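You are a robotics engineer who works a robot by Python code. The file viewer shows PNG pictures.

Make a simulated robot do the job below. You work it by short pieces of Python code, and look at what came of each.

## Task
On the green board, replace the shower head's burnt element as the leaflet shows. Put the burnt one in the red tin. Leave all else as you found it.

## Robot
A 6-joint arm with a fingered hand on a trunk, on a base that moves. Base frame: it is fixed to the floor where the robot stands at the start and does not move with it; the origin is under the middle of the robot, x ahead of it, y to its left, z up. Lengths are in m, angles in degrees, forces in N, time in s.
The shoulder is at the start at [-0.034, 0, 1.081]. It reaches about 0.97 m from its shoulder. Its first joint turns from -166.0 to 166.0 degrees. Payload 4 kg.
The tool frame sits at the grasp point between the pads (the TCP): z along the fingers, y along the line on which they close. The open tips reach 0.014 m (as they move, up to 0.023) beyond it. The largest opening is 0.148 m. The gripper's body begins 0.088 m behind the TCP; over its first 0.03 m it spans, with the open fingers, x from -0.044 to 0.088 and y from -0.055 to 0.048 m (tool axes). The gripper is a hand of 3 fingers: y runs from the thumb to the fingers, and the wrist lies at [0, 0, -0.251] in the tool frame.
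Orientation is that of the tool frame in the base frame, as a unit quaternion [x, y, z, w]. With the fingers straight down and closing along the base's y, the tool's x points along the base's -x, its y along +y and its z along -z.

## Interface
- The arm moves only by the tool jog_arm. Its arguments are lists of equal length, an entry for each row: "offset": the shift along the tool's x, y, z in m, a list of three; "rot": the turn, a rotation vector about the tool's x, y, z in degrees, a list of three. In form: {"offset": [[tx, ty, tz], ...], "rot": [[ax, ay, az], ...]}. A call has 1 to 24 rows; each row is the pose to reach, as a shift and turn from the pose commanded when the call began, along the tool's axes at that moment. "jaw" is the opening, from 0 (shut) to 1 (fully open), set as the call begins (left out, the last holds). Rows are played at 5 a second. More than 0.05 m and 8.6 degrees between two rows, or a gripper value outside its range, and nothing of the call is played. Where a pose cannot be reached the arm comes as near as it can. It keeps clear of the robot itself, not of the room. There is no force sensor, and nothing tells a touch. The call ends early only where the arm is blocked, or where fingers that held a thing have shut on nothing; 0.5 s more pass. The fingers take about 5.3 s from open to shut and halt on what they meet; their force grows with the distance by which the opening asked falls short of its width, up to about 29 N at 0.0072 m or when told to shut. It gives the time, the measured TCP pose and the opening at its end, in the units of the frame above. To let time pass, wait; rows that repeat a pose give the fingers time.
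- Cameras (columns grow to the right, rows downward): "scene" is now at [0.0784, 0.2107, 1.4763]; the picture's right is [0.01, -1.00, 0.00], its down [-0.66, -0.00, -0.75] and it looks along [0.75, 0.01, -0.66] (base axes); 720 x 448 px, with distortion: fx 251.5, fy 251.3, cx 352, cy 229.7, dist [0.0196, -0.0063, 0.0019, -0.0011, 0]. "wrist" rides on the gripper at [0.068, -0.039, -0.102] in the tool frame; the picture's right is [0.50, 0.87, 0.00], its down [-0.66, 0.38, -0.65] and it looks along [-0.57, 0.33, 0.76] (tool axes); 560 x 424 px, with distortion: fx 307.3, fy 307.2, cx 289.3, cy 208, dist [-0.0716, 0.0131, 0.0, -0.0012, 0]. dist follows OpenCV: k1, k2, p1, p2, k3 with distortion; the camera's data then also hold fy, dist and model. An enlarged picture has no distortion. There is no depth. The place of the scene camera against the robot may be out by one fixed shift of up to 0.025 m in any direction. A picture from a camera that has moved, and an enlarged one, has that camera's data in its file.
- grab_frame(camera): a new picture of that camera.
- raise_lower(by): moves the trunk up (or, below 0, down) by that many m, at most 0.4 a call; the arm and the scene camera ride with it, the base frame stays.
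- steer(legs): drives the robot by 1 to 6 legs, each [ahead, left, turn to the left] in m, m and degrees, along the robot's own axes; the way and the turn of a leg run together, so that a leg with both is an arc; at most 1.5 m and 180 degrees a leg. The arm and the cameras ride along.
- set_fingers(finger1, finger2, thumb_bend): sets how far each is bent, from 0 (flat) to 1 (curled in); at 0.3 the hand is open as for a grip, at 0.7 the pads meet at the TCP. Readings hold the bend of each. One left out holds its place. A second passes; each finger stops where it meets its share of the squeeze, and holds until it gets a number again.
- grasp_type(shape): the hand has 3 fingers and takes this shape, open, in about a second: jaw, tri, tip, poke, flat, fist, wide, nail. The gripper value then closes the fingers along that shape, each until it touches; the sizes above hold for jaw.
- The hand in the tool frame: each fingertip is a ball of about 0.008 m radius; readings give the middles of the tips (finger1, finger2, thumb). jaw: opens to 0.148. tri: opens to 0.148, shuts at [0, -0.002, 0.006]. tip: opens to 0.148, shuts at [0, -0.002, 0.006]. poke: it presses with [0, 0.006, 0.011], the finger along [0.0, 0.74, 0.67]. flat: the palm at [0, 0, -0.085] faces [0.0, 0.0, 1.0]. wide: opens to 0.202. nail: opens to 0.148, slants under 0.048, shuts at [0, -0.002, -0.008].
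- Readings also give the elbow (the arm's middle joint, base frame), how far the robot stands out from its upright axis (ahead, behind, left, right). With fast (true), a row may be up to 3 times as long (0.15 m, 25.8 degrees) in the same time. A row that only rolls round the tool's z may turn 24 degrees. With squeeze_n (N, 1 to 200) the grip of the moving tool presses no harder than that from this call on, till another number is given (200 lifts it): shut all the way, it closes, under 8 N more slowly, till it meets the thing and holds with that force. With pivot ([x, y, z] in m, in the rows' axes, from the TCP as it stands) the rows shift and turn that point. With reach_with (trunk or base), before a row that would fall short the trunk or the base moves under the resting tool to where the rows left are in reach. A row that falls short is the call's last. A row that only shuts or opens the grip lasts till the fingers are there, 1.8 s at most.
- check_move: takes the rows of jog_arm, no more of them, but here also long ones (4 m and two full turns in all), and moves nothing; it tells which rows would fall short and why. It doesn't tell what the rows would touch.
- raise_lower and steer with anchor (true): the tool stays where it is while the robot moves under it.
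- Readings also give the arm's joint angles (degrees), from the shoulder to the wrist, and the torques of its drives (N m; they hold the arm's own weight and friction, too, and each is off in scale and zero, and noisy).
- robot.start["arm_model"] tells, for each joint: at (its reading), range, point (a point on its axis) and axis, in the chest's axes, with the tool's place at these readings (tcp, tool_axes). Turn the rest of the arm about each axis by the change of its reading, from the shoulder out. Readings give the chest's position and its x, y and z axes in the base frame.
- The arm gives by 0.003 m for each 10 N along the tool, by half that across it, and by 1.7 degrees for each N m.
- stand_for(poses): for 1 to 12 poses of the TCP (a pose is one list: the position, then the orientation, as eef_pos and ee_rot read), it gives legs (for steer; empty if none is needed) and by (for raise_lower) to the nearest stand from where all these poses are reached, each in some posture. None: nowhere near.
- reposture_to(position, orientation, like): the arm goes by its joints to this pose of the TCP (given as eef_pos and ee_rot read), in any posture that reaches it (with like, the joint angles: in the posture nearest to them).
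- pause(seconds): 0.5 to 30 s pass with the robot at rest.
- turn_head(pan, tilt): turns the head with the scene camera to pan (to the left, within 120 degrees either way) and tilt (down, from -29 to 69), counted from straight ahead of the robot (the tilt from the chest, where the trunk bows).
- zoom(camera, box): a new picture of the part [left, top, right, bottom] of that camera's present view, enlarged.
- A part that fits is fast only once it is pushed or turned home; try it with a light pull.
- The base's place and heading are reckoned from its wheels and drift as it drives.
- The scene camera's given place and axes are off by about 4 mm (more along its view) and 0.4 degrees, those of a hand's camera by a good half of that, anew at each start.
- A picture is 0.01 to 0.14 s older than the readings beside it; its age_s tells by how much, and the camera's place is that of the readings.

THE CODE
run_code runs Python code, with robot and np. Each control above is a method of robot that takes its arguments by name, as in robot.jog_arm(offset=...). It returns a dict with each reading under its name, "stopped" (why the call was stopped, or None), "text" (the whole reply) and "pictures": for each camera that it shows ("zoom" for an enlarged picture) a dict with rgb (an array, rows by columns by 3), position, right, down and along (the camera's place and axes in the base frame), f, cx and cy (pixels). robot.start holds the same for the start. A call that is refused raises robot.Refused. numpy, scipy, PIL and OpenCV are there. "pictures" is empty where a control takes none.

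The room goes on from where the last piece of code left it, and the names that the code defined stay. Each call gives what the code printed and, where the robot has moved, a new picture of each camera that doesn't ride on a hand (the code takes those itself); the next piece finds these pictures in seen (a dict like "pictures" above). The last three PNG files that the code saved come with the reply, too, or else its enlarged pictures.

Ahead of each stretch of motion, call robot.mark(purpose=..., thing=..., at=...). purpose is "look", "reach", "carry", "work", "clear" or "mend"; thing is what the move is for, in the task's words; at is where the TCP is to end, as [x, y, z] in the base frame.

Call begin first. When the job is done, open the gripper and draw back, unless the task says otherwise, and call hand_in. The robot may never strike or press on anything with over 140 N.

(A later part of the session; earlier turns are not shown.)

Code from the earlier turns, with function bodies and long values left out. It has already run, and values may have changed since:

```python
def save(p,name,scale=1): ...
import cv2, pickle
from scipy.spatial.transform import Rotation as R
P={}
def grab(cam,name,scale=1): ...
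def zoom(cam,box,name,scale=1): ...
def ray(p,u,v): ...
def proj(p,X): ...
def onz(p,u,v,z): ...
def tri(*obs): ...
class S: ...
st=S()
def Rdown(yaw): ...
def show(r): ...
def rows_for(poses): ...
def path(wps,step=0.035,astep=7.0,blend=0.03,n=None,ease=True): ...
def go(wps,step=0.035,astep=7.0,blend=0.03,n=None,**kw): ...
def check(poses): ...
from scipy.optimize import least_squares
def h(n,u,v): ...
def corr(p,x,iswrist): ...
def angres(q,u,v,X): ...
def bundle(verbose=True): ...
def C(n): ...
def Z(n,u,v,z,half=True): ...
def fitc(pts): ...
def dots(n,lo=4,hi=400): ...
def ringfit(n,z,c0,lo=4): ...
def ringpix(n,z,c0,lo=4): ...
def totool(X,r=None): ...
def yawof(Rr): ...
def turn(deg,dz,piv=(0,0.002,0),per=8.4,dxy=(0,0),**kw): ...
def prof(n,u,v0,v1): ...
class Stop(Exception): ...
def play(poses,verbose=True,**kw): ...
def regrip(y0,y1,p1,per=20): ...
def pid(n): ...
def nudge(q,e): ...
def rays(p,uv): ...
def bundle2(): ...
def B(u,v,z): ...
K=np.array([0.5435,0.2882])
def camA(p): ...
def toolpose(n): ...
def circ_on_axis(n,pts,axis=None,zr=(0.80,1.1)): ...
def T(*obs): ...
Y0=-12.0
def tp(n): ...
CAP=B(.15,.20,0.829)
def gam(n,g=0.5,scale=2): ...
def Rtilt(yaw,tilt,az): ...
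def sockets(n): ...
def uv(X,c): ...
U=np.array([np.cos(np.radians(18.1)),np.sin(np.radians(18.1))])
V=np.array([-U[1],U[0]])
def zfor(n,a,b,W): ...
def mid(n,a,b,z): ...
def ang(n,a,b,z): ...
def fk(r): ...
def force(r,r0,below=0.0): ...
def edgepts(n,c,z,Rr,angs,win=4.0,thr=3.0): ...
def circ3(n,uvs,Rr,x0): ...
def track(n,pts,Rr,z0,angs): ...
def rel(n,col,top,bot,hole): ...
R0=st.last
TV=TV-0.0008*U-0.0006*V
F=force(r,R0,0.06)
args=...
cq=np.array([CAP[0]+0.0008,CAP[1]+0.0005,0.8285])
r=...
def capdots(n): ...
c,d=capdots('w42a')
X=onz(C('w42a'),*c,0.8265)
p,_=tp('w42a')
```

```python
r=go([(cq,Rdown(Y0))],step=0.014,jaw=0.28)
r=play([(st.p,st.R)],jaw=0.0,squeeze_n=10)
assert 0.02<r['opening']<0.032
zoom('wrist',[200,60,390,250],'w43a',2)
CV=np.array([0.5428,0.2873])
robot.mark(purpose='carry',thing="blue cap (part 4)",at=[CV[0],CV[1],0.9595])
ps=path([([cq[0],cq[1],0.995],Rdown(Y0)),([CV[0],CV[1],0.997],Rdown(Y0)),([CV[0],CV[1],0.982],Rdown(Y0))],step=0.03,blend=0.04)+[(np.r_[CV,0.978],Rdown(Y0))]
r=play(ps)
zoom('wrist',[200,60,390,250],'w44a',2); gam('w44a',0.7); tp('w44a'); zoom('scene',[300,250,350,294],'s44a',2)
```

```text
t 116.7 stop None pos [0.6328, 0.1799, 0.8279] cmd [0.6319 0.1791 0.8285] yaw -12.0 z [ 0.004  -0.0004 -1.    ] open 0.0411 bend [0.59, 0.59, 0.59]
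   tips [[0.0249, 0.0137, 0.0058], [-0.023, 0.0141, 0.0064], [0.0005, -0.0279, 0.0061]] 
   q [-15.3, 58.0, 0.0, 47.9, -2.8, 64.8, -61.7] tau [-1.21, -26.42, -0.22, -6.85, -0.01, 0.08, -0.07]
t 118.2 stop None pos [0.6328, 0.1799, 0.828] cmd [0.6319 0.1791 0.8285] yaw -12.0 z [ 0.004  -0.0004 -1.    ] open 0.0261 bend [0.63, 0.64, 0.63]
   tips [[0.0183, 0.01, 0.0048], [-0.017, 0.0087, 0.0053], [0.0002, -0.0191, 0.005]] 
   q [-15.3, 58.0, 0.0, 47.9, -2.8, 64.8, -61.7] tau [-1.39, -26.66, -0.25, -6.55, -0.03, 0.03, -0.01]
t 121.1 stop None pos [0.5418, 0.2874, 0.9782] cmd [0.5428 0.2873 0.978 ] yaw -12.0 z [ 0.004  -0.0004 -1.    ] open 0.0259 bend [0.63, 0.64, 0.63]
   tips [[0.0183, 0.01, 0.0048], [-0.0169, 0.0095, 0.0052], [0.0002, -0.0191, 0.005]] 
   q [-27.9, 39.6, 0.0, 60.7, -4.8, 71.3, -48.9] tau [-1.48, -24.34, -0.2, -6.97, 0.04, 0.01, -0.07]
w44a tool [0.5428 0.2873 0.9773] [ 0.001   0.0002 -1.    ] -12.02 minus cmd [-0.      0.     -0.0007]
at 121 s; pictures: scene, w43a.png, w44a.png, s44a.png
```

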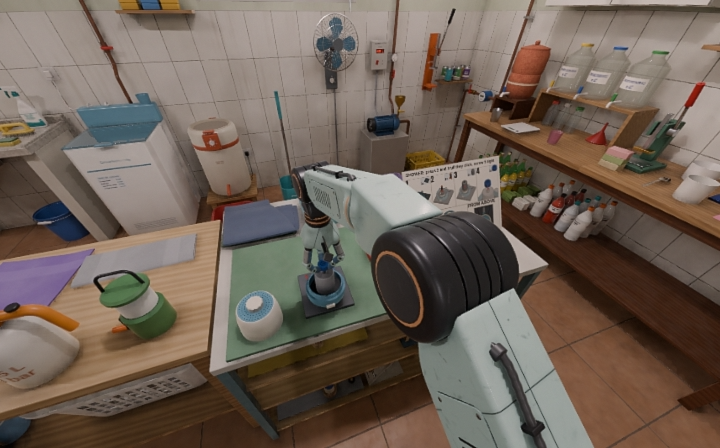

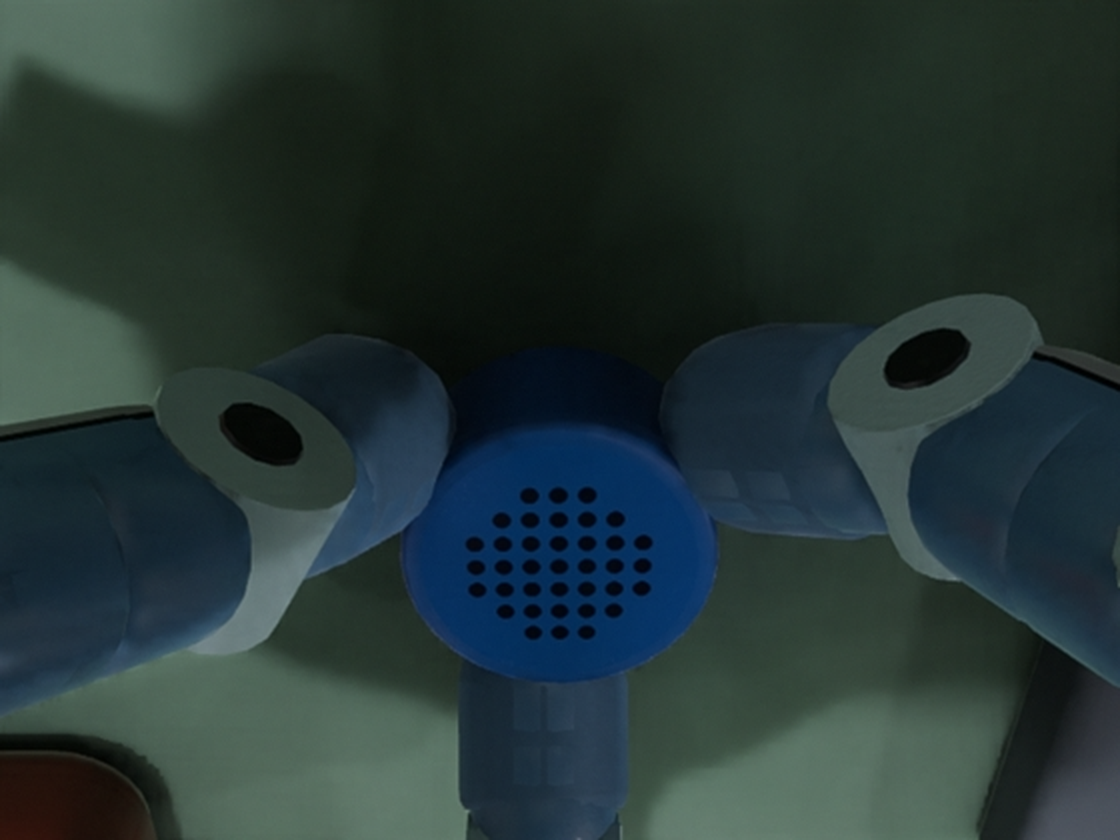

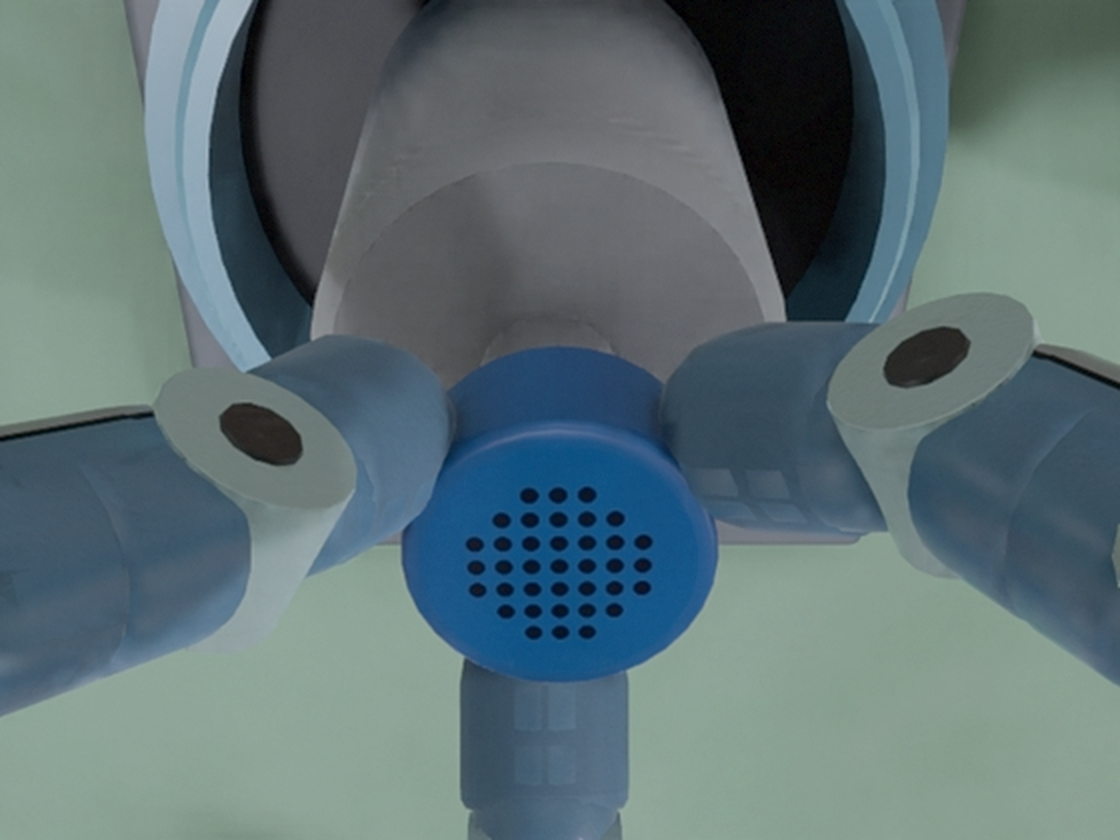

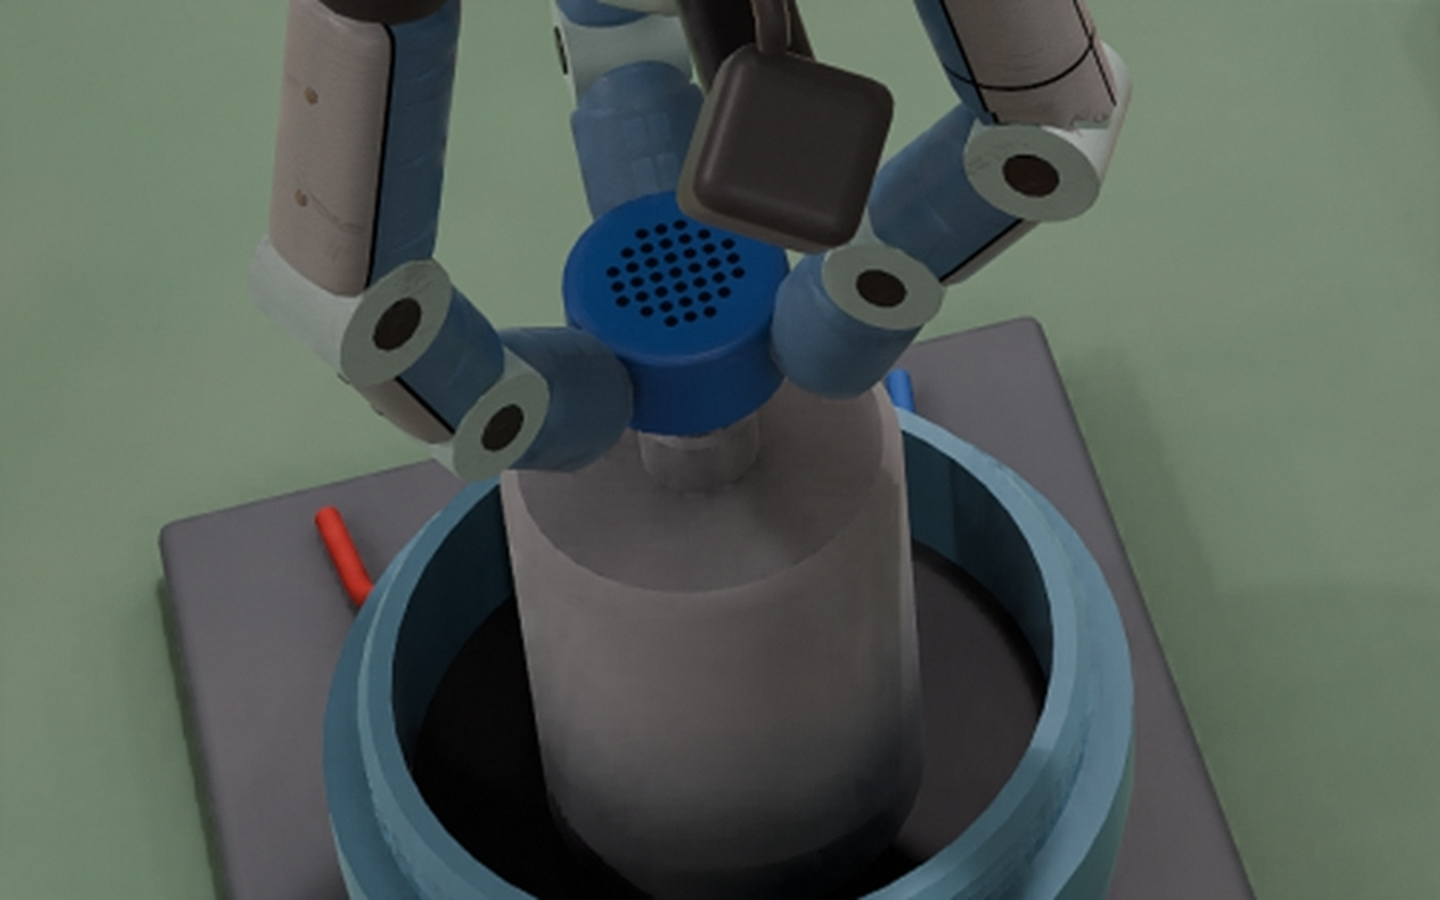

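```python
def caprel(n,top,cb):
    t=track(n,top,0.025,0.94,np.arange(198-80,198+81,2.))
    c,d=capdots(n); q=C(n); zc=q['position'][2]
    X=np.array([onz(q,u,v,zc-0.1) for u,v in d]); rms=np.sqrt(((X-X.mean(0))**2).sum(1).mean())
    return t,c,len(d),rms,q
t,c,k,rms,q=caprel('w14a',[(323,400),(555,180),(783,400),(400,232),(700,230)],None)
z=t[0][2]+0.0152; RMS=rms*(q['position'][2]-z)/0.1; print('ref',t,k,uv(onz(q,*c,z),t[0]),'bottom front',uv(Z('w14a',555,282,t[0][2]),t[0]))
def capnow(n,top,cb):
    t,c,k,rms,q=caprel(n,top,None); z=q['position'][2]-0.1*RMS/rms
    print(n,t,k,'height',z-t[0][2]-0.0152,uv(onz(q,*c,z),t[0]),'bottom front',uv(Z(n,*cb,z-0.0152),t[0]))
capnow('w44a',[(335,325),(410,207),(550,162),(690,207),(766,315)],(556,346))
print(uv(Z('s44a',676,272,0.9570+0.0185),Z('s14a',704,262,0.957)))
```

```text
ref (array([0.5431, 0.2879, 0.9419]), np.float64(0.0), 72) 37 [-0.      0.0001] bottom front [-0.015  0.   ]
w44a (array([0.5432, 0.2881, 0.9421]), np.float64(1e-05), 67) 38 height 0.02800175934493753 [-0.0059  0.0006] bottom front [-0.019   0.0004]
[0.0016 0.0003]
at 121 s; pictures: none, as the robot has not moved
```

```python
_cd=capdots
def capdots(n):
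    c,d=_cd(n); d=d[np.linalg.norm(d-np.median(d,0),axis=1).argsort()[:37]]
    return d[np.linalg.norm(d-d.mean(0),axis=1).argmin()],d
capnow('w44a',[(335,325),(410,207),(550,162),(690,207),(766,315)],(556,346))
```

```text
w44a (array([0.5432, 0.2881, 0.9421]), np.float64(1e-05), 67) 37 height 0.022466230897546062 [-0.0017  0.0007] bottom front [-0.0161  0.0005]
at 121 s; pictures: none, as the robot has not moved
```

```python
def cappose(n,sp,z0):
    c,d=capdots(n); q=C(n); X=np.array([onz(q,u,v,z0) for u,v in d]); X0=onz(q,*c,z0)
    g=np.array([uv(x,X0) for x in X]); s=np.abs(g[:,1]).max()/3; ij=np.round(g/s)
    M=np.c_[np.outer(ij[:,0],U)+np.outer(ij[:,1],V),np.zeros(len(ij))]*sp
    f=lambda x:(proj(q,R.from_rotvec(x[3:]).apply(M)+x[:3])-d).ravel()
    o=least_squares(f,np.r_[X0,0,0,0],loss='cauchy',f_scale=0.2); ax=R.from_rotvec(o.x[3:]).apply([0,0,1])
    return o.x[:3],ax,np.median(np.abs(o.fun)),s
print(cappose('w14a',0.00268,0.9571)); print(cappose('w42a',0.00268,0.8265)); print(cappose('w18a',0.00268,0.8265))
X,ax,e,s=cappose('w44a',0.00268,0.976); print(X,ax,e,'top',uv(X,[0.5432,0.2881]),'bottom',uv(X-0.0152*ax,[0.5432,0.2881]))
```

```text
(array([0.5451, 0.2887, 0.9527]), array([ 0.0012, -0.0017,  1.    ]), np.float64(0.04996536780866734), np.float64(0.002618333855520217))
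(array([0.6326, 0.1789, 0.8224]), array([ 0.0036, -0.0075,  1.    ]), np.float64(0.05335481131862707), np.float64(0.0026442436389980954))
(array([0.6329, 0.18  , 0.8257]), array([0.0005, 0.002 , 1.    ]), np.float64(0.053374581513651265), np.float64(0.00268697164642399))
[0.5444 0.2893 0.9754] [-0.0306 -0.0237  0.9993] 0.049841327196418206 top [0.0015 0.0008] bottom [0.0021 0.001 ]
at 121 s; pictures: none, as the robot has not moved
```

```python
R0=st.last
CV=CV-0.0003*U-0.0007*V
r=play([(np.r_[CV,z],Rdown(Y0)) for z in (0.974,0.9705,0.9675,0.9645,0.9615,0.9595,0.958)])
print(force(r,R0,0.015))
zoom('wrist',[200,60,390,250],'w45a',2); gam('w45a',0.7); tp('w45a'); zoom('scene',[285,245,365,325],'s45a',2)
```

```text
t 122.8 stop None pos [0.5415, 0.2858, 0.9583] cmd [0.5427 0.2865 0.958 ] yaw -12.0 z [ 0.004  -0.0004 -1.    ] open 0.0269 bend [0.63, 0.64, 0.63]
   tips [[0.0183, 0.01, 0.0048], [-0.0169, 0.0095, 0.0052], [0.0002, -0.0191, 0.005]] 
   q [-27.7, 40.4, 0.0, 62.5, -4.8, 68.6, -48.9] tau [-1.74, -23.78, -0.21, -6.57, -0.01, -0.01, -0.03]
[-0.   0.1 -0.9]
w45a tool [0.5416 0.286  0.9572] [ 0.0028 -0.0005 -1.    ] -12.05 minus cmd [-0.0012 -0.0005 -0.0008]
at 123 s; pictures: scene, w45a.png, s45a.png
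```

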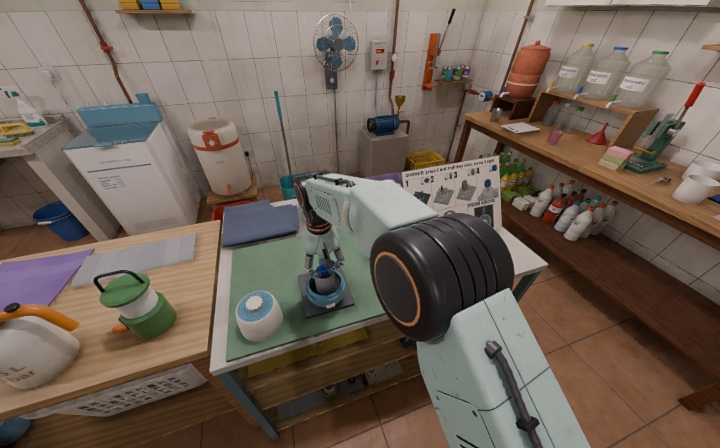

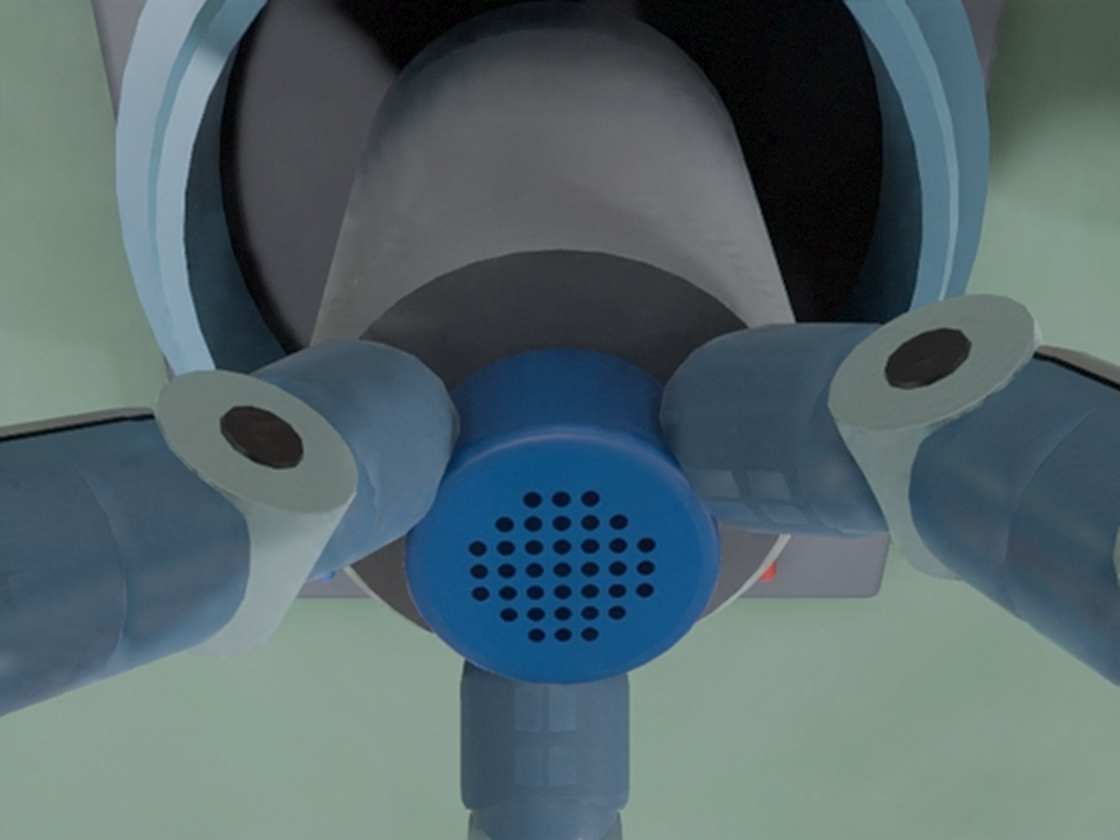

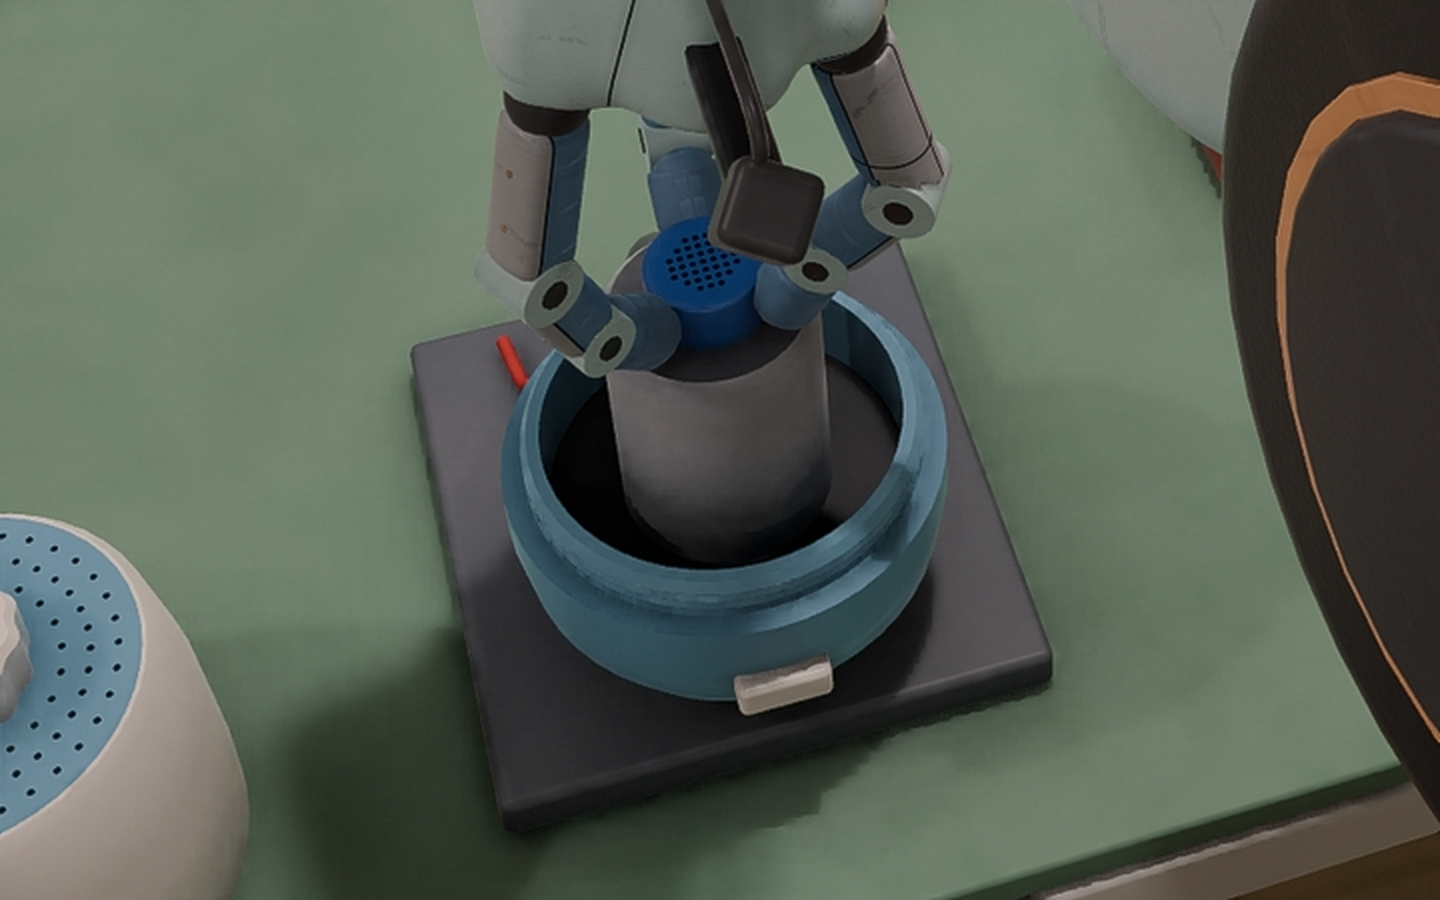

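```python
robot.mark(purpose='clear',thing="blue cap (part 4)",at=[CV[0],CV[1],1.0])
r=play([(st.p,st.R)],jaw=0.29)
assert r['opening']>0.037
zoom('wrist',[200,60,390,250],'w46a',2); gam('w46a',0.7)
print(cappose('w46a',0.0026,0.957)); print(track('w46a',[(365,325),(450,272),(558,250),(670,272),(745,322)],0.025,0.94,np.arange(198-60,198+61,2.)))
c13,rad,e,k,_=ringfit('w13a',0.8922,[0.4664,0.4665]); print(c13,rad,e,k)
cv=np.array([c13[0],c13[1],0.9105])
robot.mark(purpose='reach',thing="shower head's cover",at=list(cv))
r=go([([st.p[0],st.p[1],1.005],Rdown(Y0+5)),([0.50,0.385,1.0],Rdown(40)),([cv[0],cv[1],0.975],Rdown(75)),([cv[0],cv[1],0.945],Rdown(82))],step=0.03,astep=8.2,blend=0.025,jaw=0.40,squeeze_n=200)
zoom('wrist',[190,10,400,200],'w47a',2); p,_=tp('w47a')
for z in (0.891,0.893):
    c,rad,e,k,_=ringfit('w47a',z,cv[:2]); print(z,c,rad,e,k,c-p[:2])
```

```text
t 123.8 stop None pos [0.5415, 0.2857, 0.9584] cmd [0.5427 0.2865 0.958 ] yaw -12.0 z [ 0.004  -0.0004 -1.    ] open 0.0448 bend [0.58, 0.59, 0.58]
   tips [[0.0263, 0.015, 0.0044], [-0.0257, 0.014, 0.006], [0.0, -0.0282, 0.005]] 
   q [-27.7, 40.4, 0.0, 62.5, -4.8, 68.6, -48.9] tau [-1.86, -23.73, -0.14, -6.73, -0.01, 0.06, -0.02]
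(array([0.541 , 0.2876, 0.9578]), array([0.0028, 0.001 , 1.    ]), np.float64(0.06072382153737976), np.float64(0.002656677663697031))
(array([0.5419, 0.2875, 0.9427]), np.float64(4e-05), 45)
[0.467  0.4681] 0.04170834030737007 0.00024840954401788434 26
t 127.1 stop None pos [0.467, 0.4676, 0.9435] cmd [0.467  0.4681 0.945 ] yaw 82.1 z [-0.0013  0.0015 -1.    ] open 0.0601 bend [0.54, 0.54, 0.54]
   tips [[0.0336, 0.0185, 0.0044], [-0.0322, 0.0182, 0.0058], [-0.0003, -0.0369, 0.005]] 
   q [-44.5, 52.2, 0.0, 44.9, -6.7, 76.2, -126.4] tau [-2.88, -25.57, -0.22, -6.61, 0.02, -0.02, -0.04]
w47a tool [0.4664 0.4673 0.9442] [-0.0006  0.0015 -1.    ] 82.09 minus cmd [-0.0006 -0.0008 -0.0008]
0.891 [0.4647 0.4688] 0.04239614740864981 7.908348218005345e-05 26 [-0.0017  0.0015]
0.893 [0.4651 0.4678] 0.04184527903079568 7.80559220811411e-05 26 [-0.0013  0.0005]
at 127 s; pictures: scene, w46a.png, w47a.png
```

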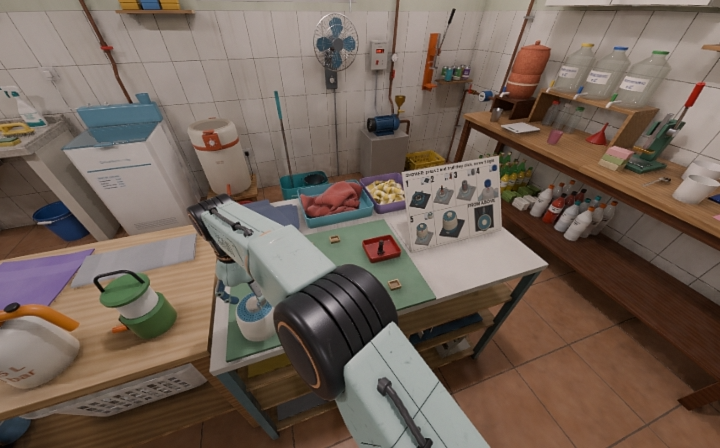

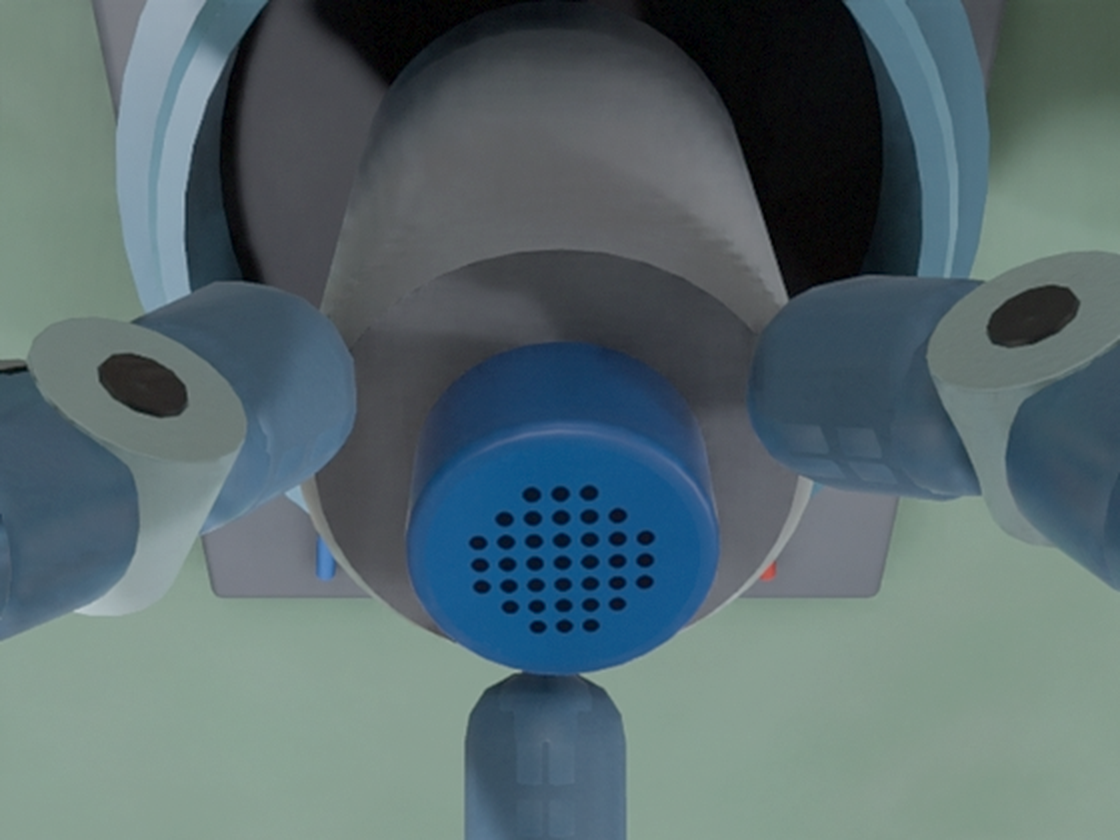

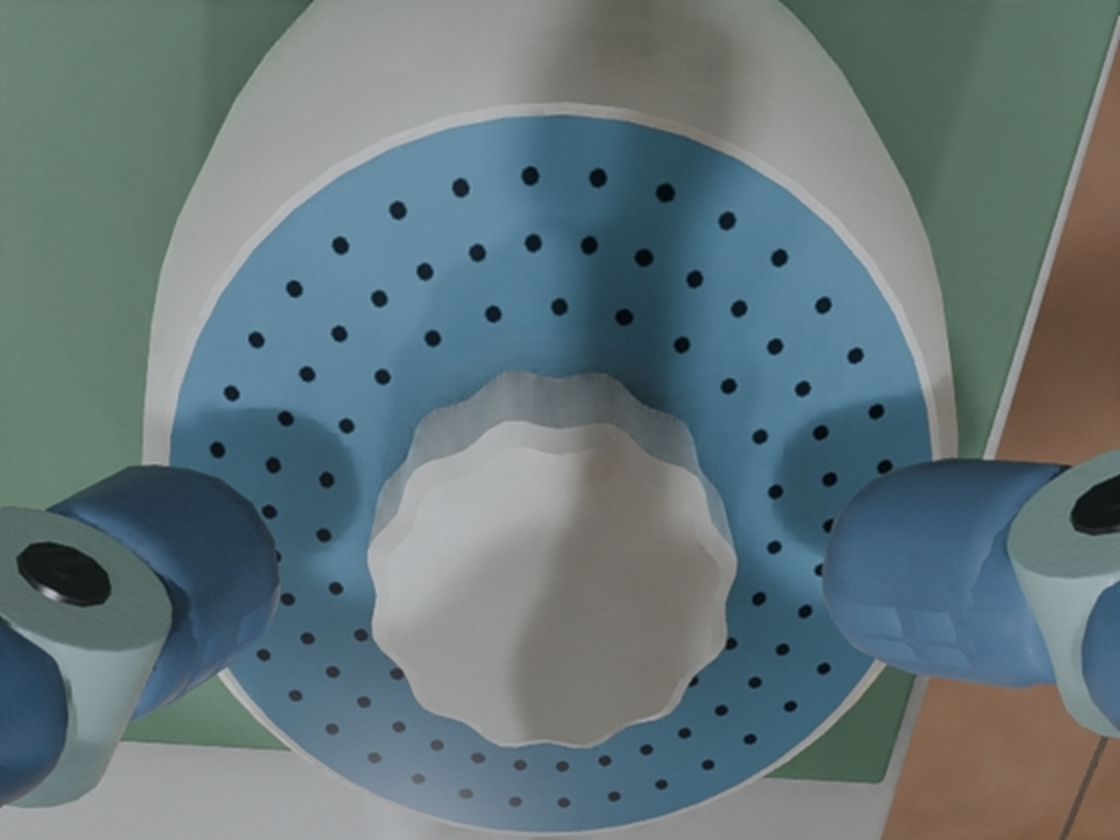

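```python
cv=np.array([0.4662,0.4680,0.9098])
r=go([(cv,Rdown(82))],step=0.013,jaw=0.38)
r=play([(st.p,st.R)],jaw=0.0)
assert 0.032<r['opening']<0.044
zoom('wrist',[170,45,430,255],'w48a',2)
KV=np.array([0.5440,0.2882])
robot.mark(purpose='carry',thing="shower head's cover",at=[KV[0],KV[1],0.989])
ps=[(cv+[0,0,0.004],st.R)]+path([([cv[0],cv[1],1.03],Rdown(86)),([0.49,0.41,1.085],Rdown(92)),([KV[0],KV[1],1.085],Rdown(100)),([KV[0],KV[1],1.02],Rdown(100))],step=0.028,blend=0.025)+[(np.r_[KV,z],Rdown(100)) for z in (1.010,1.004)]
print(len(ps)); check(ps)
r=play(ps)
grab('wrist','w49',2); zoom('wrist',[170,45,430,255],'w49a',2); tp('w49a'); zoom('scene',[280,235,370,325],'s49a',2)
```

```text
t 128.3 stop None pos [0.466, 0.4685, 0.9095] cmd [0.4662 0.468  0.9098] yaw 82.0 z [ 0.0002  0.0028 -1.    ] open 0.0564 bend [0.55, 0.55, 0.55]
   tips [[0.031, 0.0177, 0.0054], [-0.0297, 0.0181, 0.0052], [0.0004, -0.036, 0.0063]] 
   q [-44.2, 53.4, 0.0, 48.1, -6.8, 71.6, -126.0] tau [-2.3, -25.14, -0.25, -6.41, -0.03, -0.06, -0.08]
t 129.9 stop None pos [0.4664, 0.4671, 0.9081] cmd [0.4662 0.468  0.9098] yaw 82.0 z [ 0.0002  0.0028 -1.    ] open 0.0373 bend [0.61, 0.61, 0.6]
   tips [[0.0211, 0.0119, 0.0049], [-0.0214, 0.0129, 0.0051], [0.0005, -0.0249, 0.0049]] 
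   q [-44.2, 53.5, 0.0, 48.2, -6.8, 71.6, -126.1] tau [-2.85, -26.26, -0.25, -7.24, -0.04, 0.01, -0.02]
18
every row is in reach
fingertips at the last pose, as now bent (base frame): [[0.536, 0.265, 0.999], [0.527, 0.307, 0.999], [0.569, 0.292, 0.999]]
t 133.9 stop None pos [0.5446, 0.2898, 1.0039] cmd [0.544  0.2882 1.004 ] yaw -259.9 z [ 0.0002 -0.0028 -1.    ] open 0.0368 bend [0.61, 0.61, 0.6]
   tips [[0.0211, 0.0119, 0.0049], [-0.0218, 0.0119, 0.0046], [0.0005, -0.0249, 0.0049]] 
   q [-28.2, 39.2, 0.0, 57.1, -4.8, 75.4, -161.0] tau [-1.88, -24.83, -0.23, -7.03, -0.05, -0.08, 0.0]
w49a tool [0.5454 0.2901 1.0047] [ 0.0034 -0.0046 -1.    ] -259.91 minus cmd [0.0014 0.0019 0.0007]
at 134 s; pictures: scene, w49.png, w49a.png, s49a.png
```

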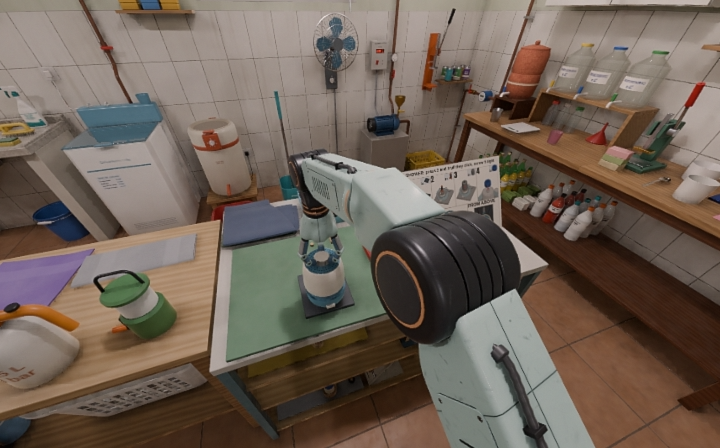

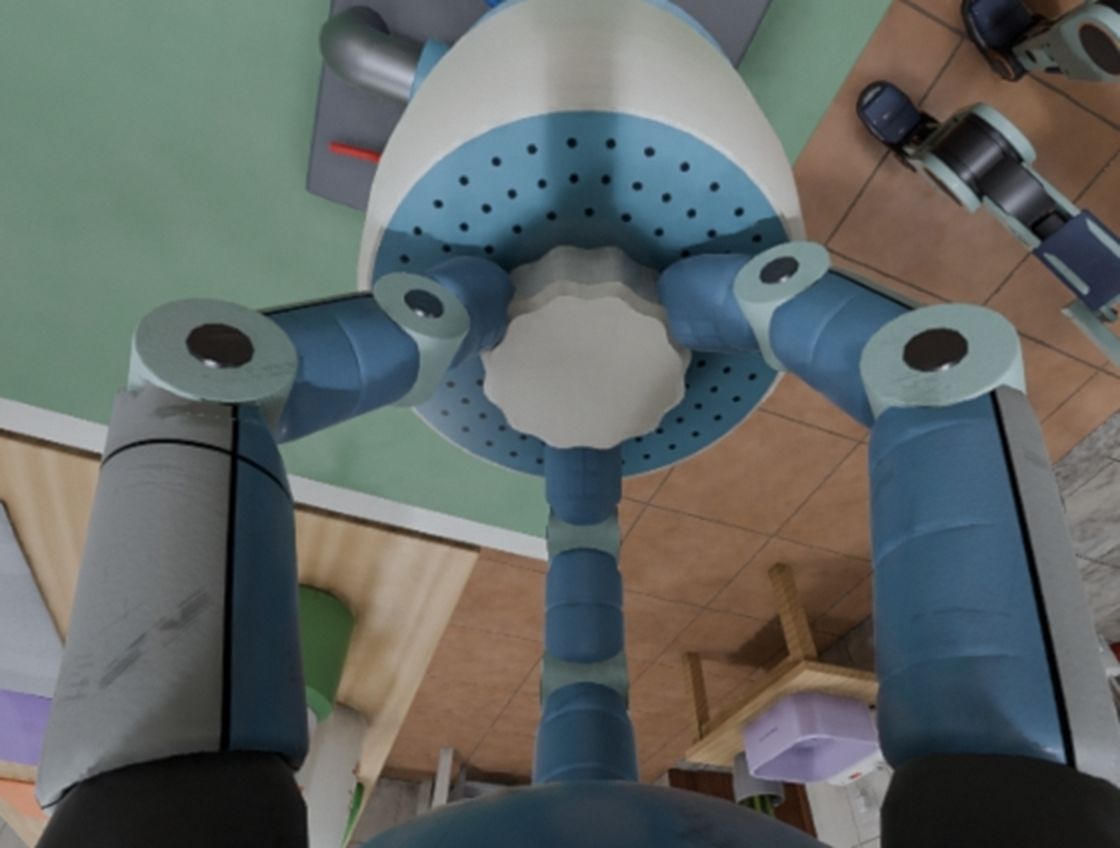

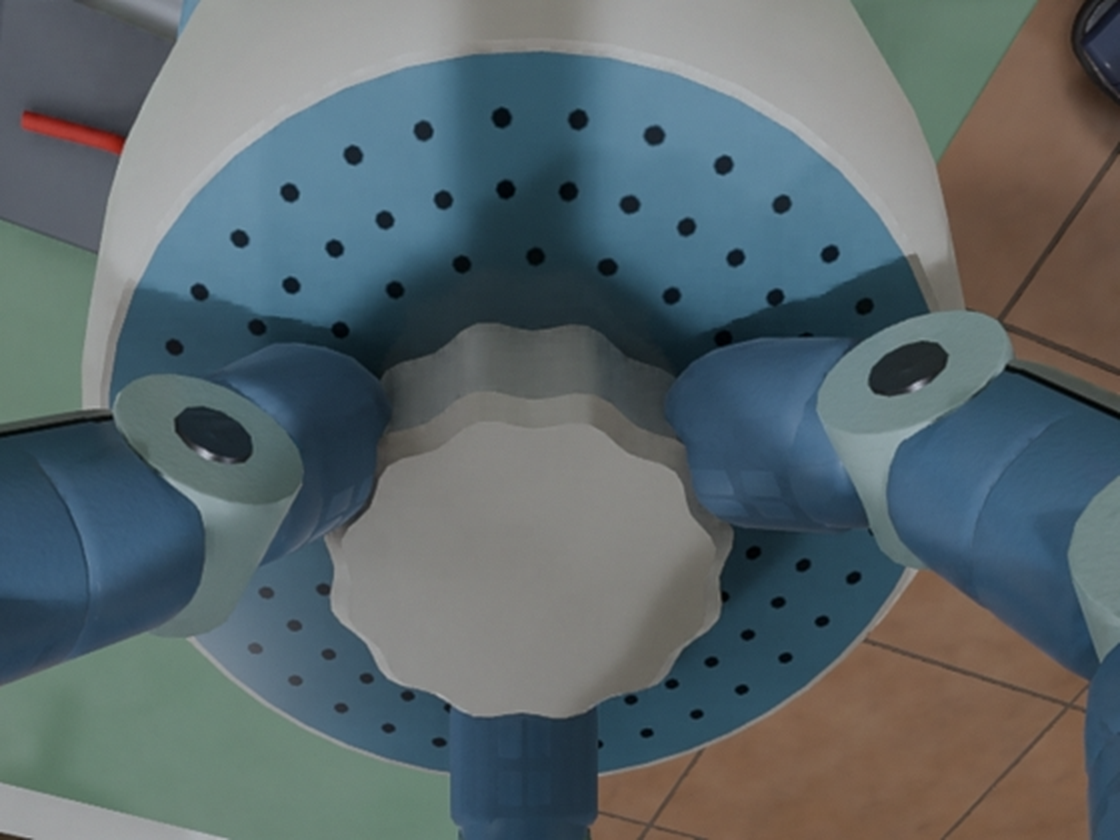

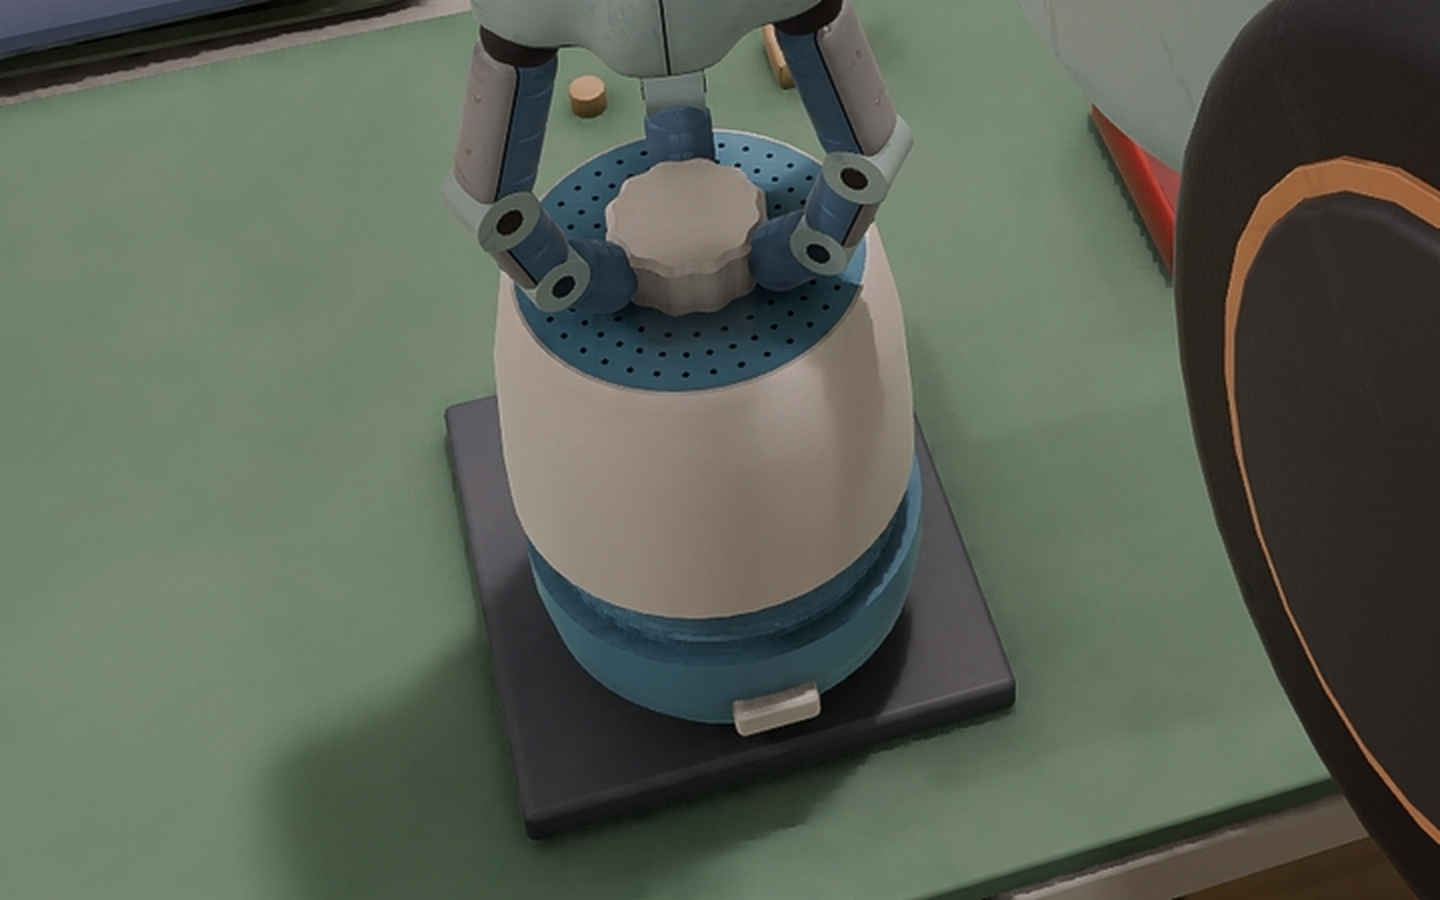

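```python
def coverpose(n,z0,c0=None):
    a,u=ringpix(n,z0,K if c0 is None else c0); q=C(n)
    ph=np.degrees(np.angle(np.exp(1j*np.radians(a*36)).mean()))/36; a=np.radians(np.round((a-ph)/10)*10+ph)
    M=0.0415*np.c_[np.cos(a),np.sin(a),0*a]
    f=lambda x:(proj(q,R.from_rotvec(x[3:]).apply(M)+x[:3])-u).ravel()
    o=least_squares(f,np.r_[K,z0,0,0,0],loss='cauchy',f_scale=0.2); ax=R.from_rotvec(o.x[3:]).apply([0,0,1])
    p,Rr=toolpose(n)
    return o.x[:3],ax,Rr.inv().apply(o.x[:3]-p),round(ph+np.degrees(o.x[5]),2),len(a)
for n,z,w,full,pc in (('w9a',0.972,(10,169),'w9',(303,216)),('w49a',0.989,(22,120),'w49',(307,189))):
    X,ax,t,ph,k=coverpose(n,z); W=Z(n,*w,0.827); Pc=Z(full,*pc,0.824)
    print(n,X,ax,'tool',t,ph,k,'rim',X-0.082*ax,'rel wire',X-0.082*ax-W,'rel corner',X-0.082*ax-Pc)
r1=track('s9a',[(530,545),(590,622),(712,657),(840,615),(912,520)],0.0585,0.889,np.arange(189-75,189+76,2.))
r2=track('s49a',[(522,520),(580,582),(705,618),(840,572),(905,485)],0.0585,0.905,np.arange(189-75,189+76,2.)); print(r1,r2)
print(fitc([Z('s9a',u,v,0.8895) for u,v in [(530,545),(590,622),(712,657),(840,615),(912,520)]]),fitc([Z('s49a',u,v,0.9065) for u,v in [(522,520),(580,582),(705,618),(840,572),(905,485)]]))
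```

```text
w9a [0.543  0.288  0.9725] [-0.0027  0.0035  1.    ] tool [0.0004 0.0023 0.0151] 0.82 24 rim [0.5432 0.2877 0.8905] rel wire [-0.081  -0.078   0.0635] rel corner [-0.0808 -0.1043  0.0665]
w49a [0.5448 0.2904 0.99  ] [ 0.002 -0.     1.   ] tool [-0.0005  0.0006  0.0147] 3.73 24 rim [0.5447 0.2904 0.908 ] rel wire [-0.0807 -0.0769  0.081 ] rel corner [-0.0809 -0.103   0.084 ]
(array([0.5473, 0.289 , 0.8846]), np.float64(1e-05), 76) (array([0.5465, 0.2904, 0.9039]), np.float64(2e-05), 76)
(array([0.5428, 0.288 ]), np.float64(0.05698661149282212), np.float64(0.00031890499824634155)) (array([0.5438, 0.2895]), np.float64(0.05722773764515923), np.float64(0.000714261180652688))
at 134 s; pictures: none, as the robot has not moved
```

```python
R0=st.last
KV=KV+[-0.0003,-0.0013]
r=play([(np.r_[KV,z],Rdown(100)) for z in (1.000,0.9965,0.9935,0.991,0.9885,0.9865)])
print(force(r,R0,0.01))
zoom('wrist',[170,45,430,255],'w50a',2); tp('w50a'); zoom('scene',[280,235,370,325],'s50a',2)
print(coverpose('w50a',0.973))
for n in ('s3a','s9a','s50a'): print(n,prof(n,355,320,338))
```

```text
t 135.3 stop None pos [0.5429, 0.2869, 0.9883] cmd [0.5437 0.2869 0.9865] yaw -259.9 z [ 0.0031 -0.0026 -1.    ] open 0.037 bend [0.61, 0.61, 0.6]
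   tips [[0.0211, 0.0119, 0.0049], [-0.0218, 0.0119, 0.0046], [-0.0006, -0.0244, 0.0045]] 
   q [-28.0, 39.4, 0.0, 59.3, -4.9, 72.9, -161.0] tau [-1.6, -22.48, -0.11, -5.85, 0.0, -0.14, -0.04]
[ 0.2  0.1 -3.7]
w50a tool [0.5448 0.2873 0.9877] [ 0.0052 -0.0037 -1.    ] -259.97 minus cmd [0.0011 0.0004 0.0012]
(array([0.5442, 0.2876, 0.9731]), array([-0.0022, -0.0011,  1.    ]), array([-0.0005,  0.0006,  0.0146]), np.float64(3.67), 24)
s3a [126 126 126 125 125 125 125 125 126 126 125 127 111  56  48  47  46  46]
s9a [125 124 125 125 125 124 124 134  80  13  17  12   5  29  53  45  46  45]
s50a [126 125 125 124 124 128 118  31  14  16  15  16  18  45  49  45  45  46]
at 135 s; pictures: scene, w50a.png, s50a.png
```

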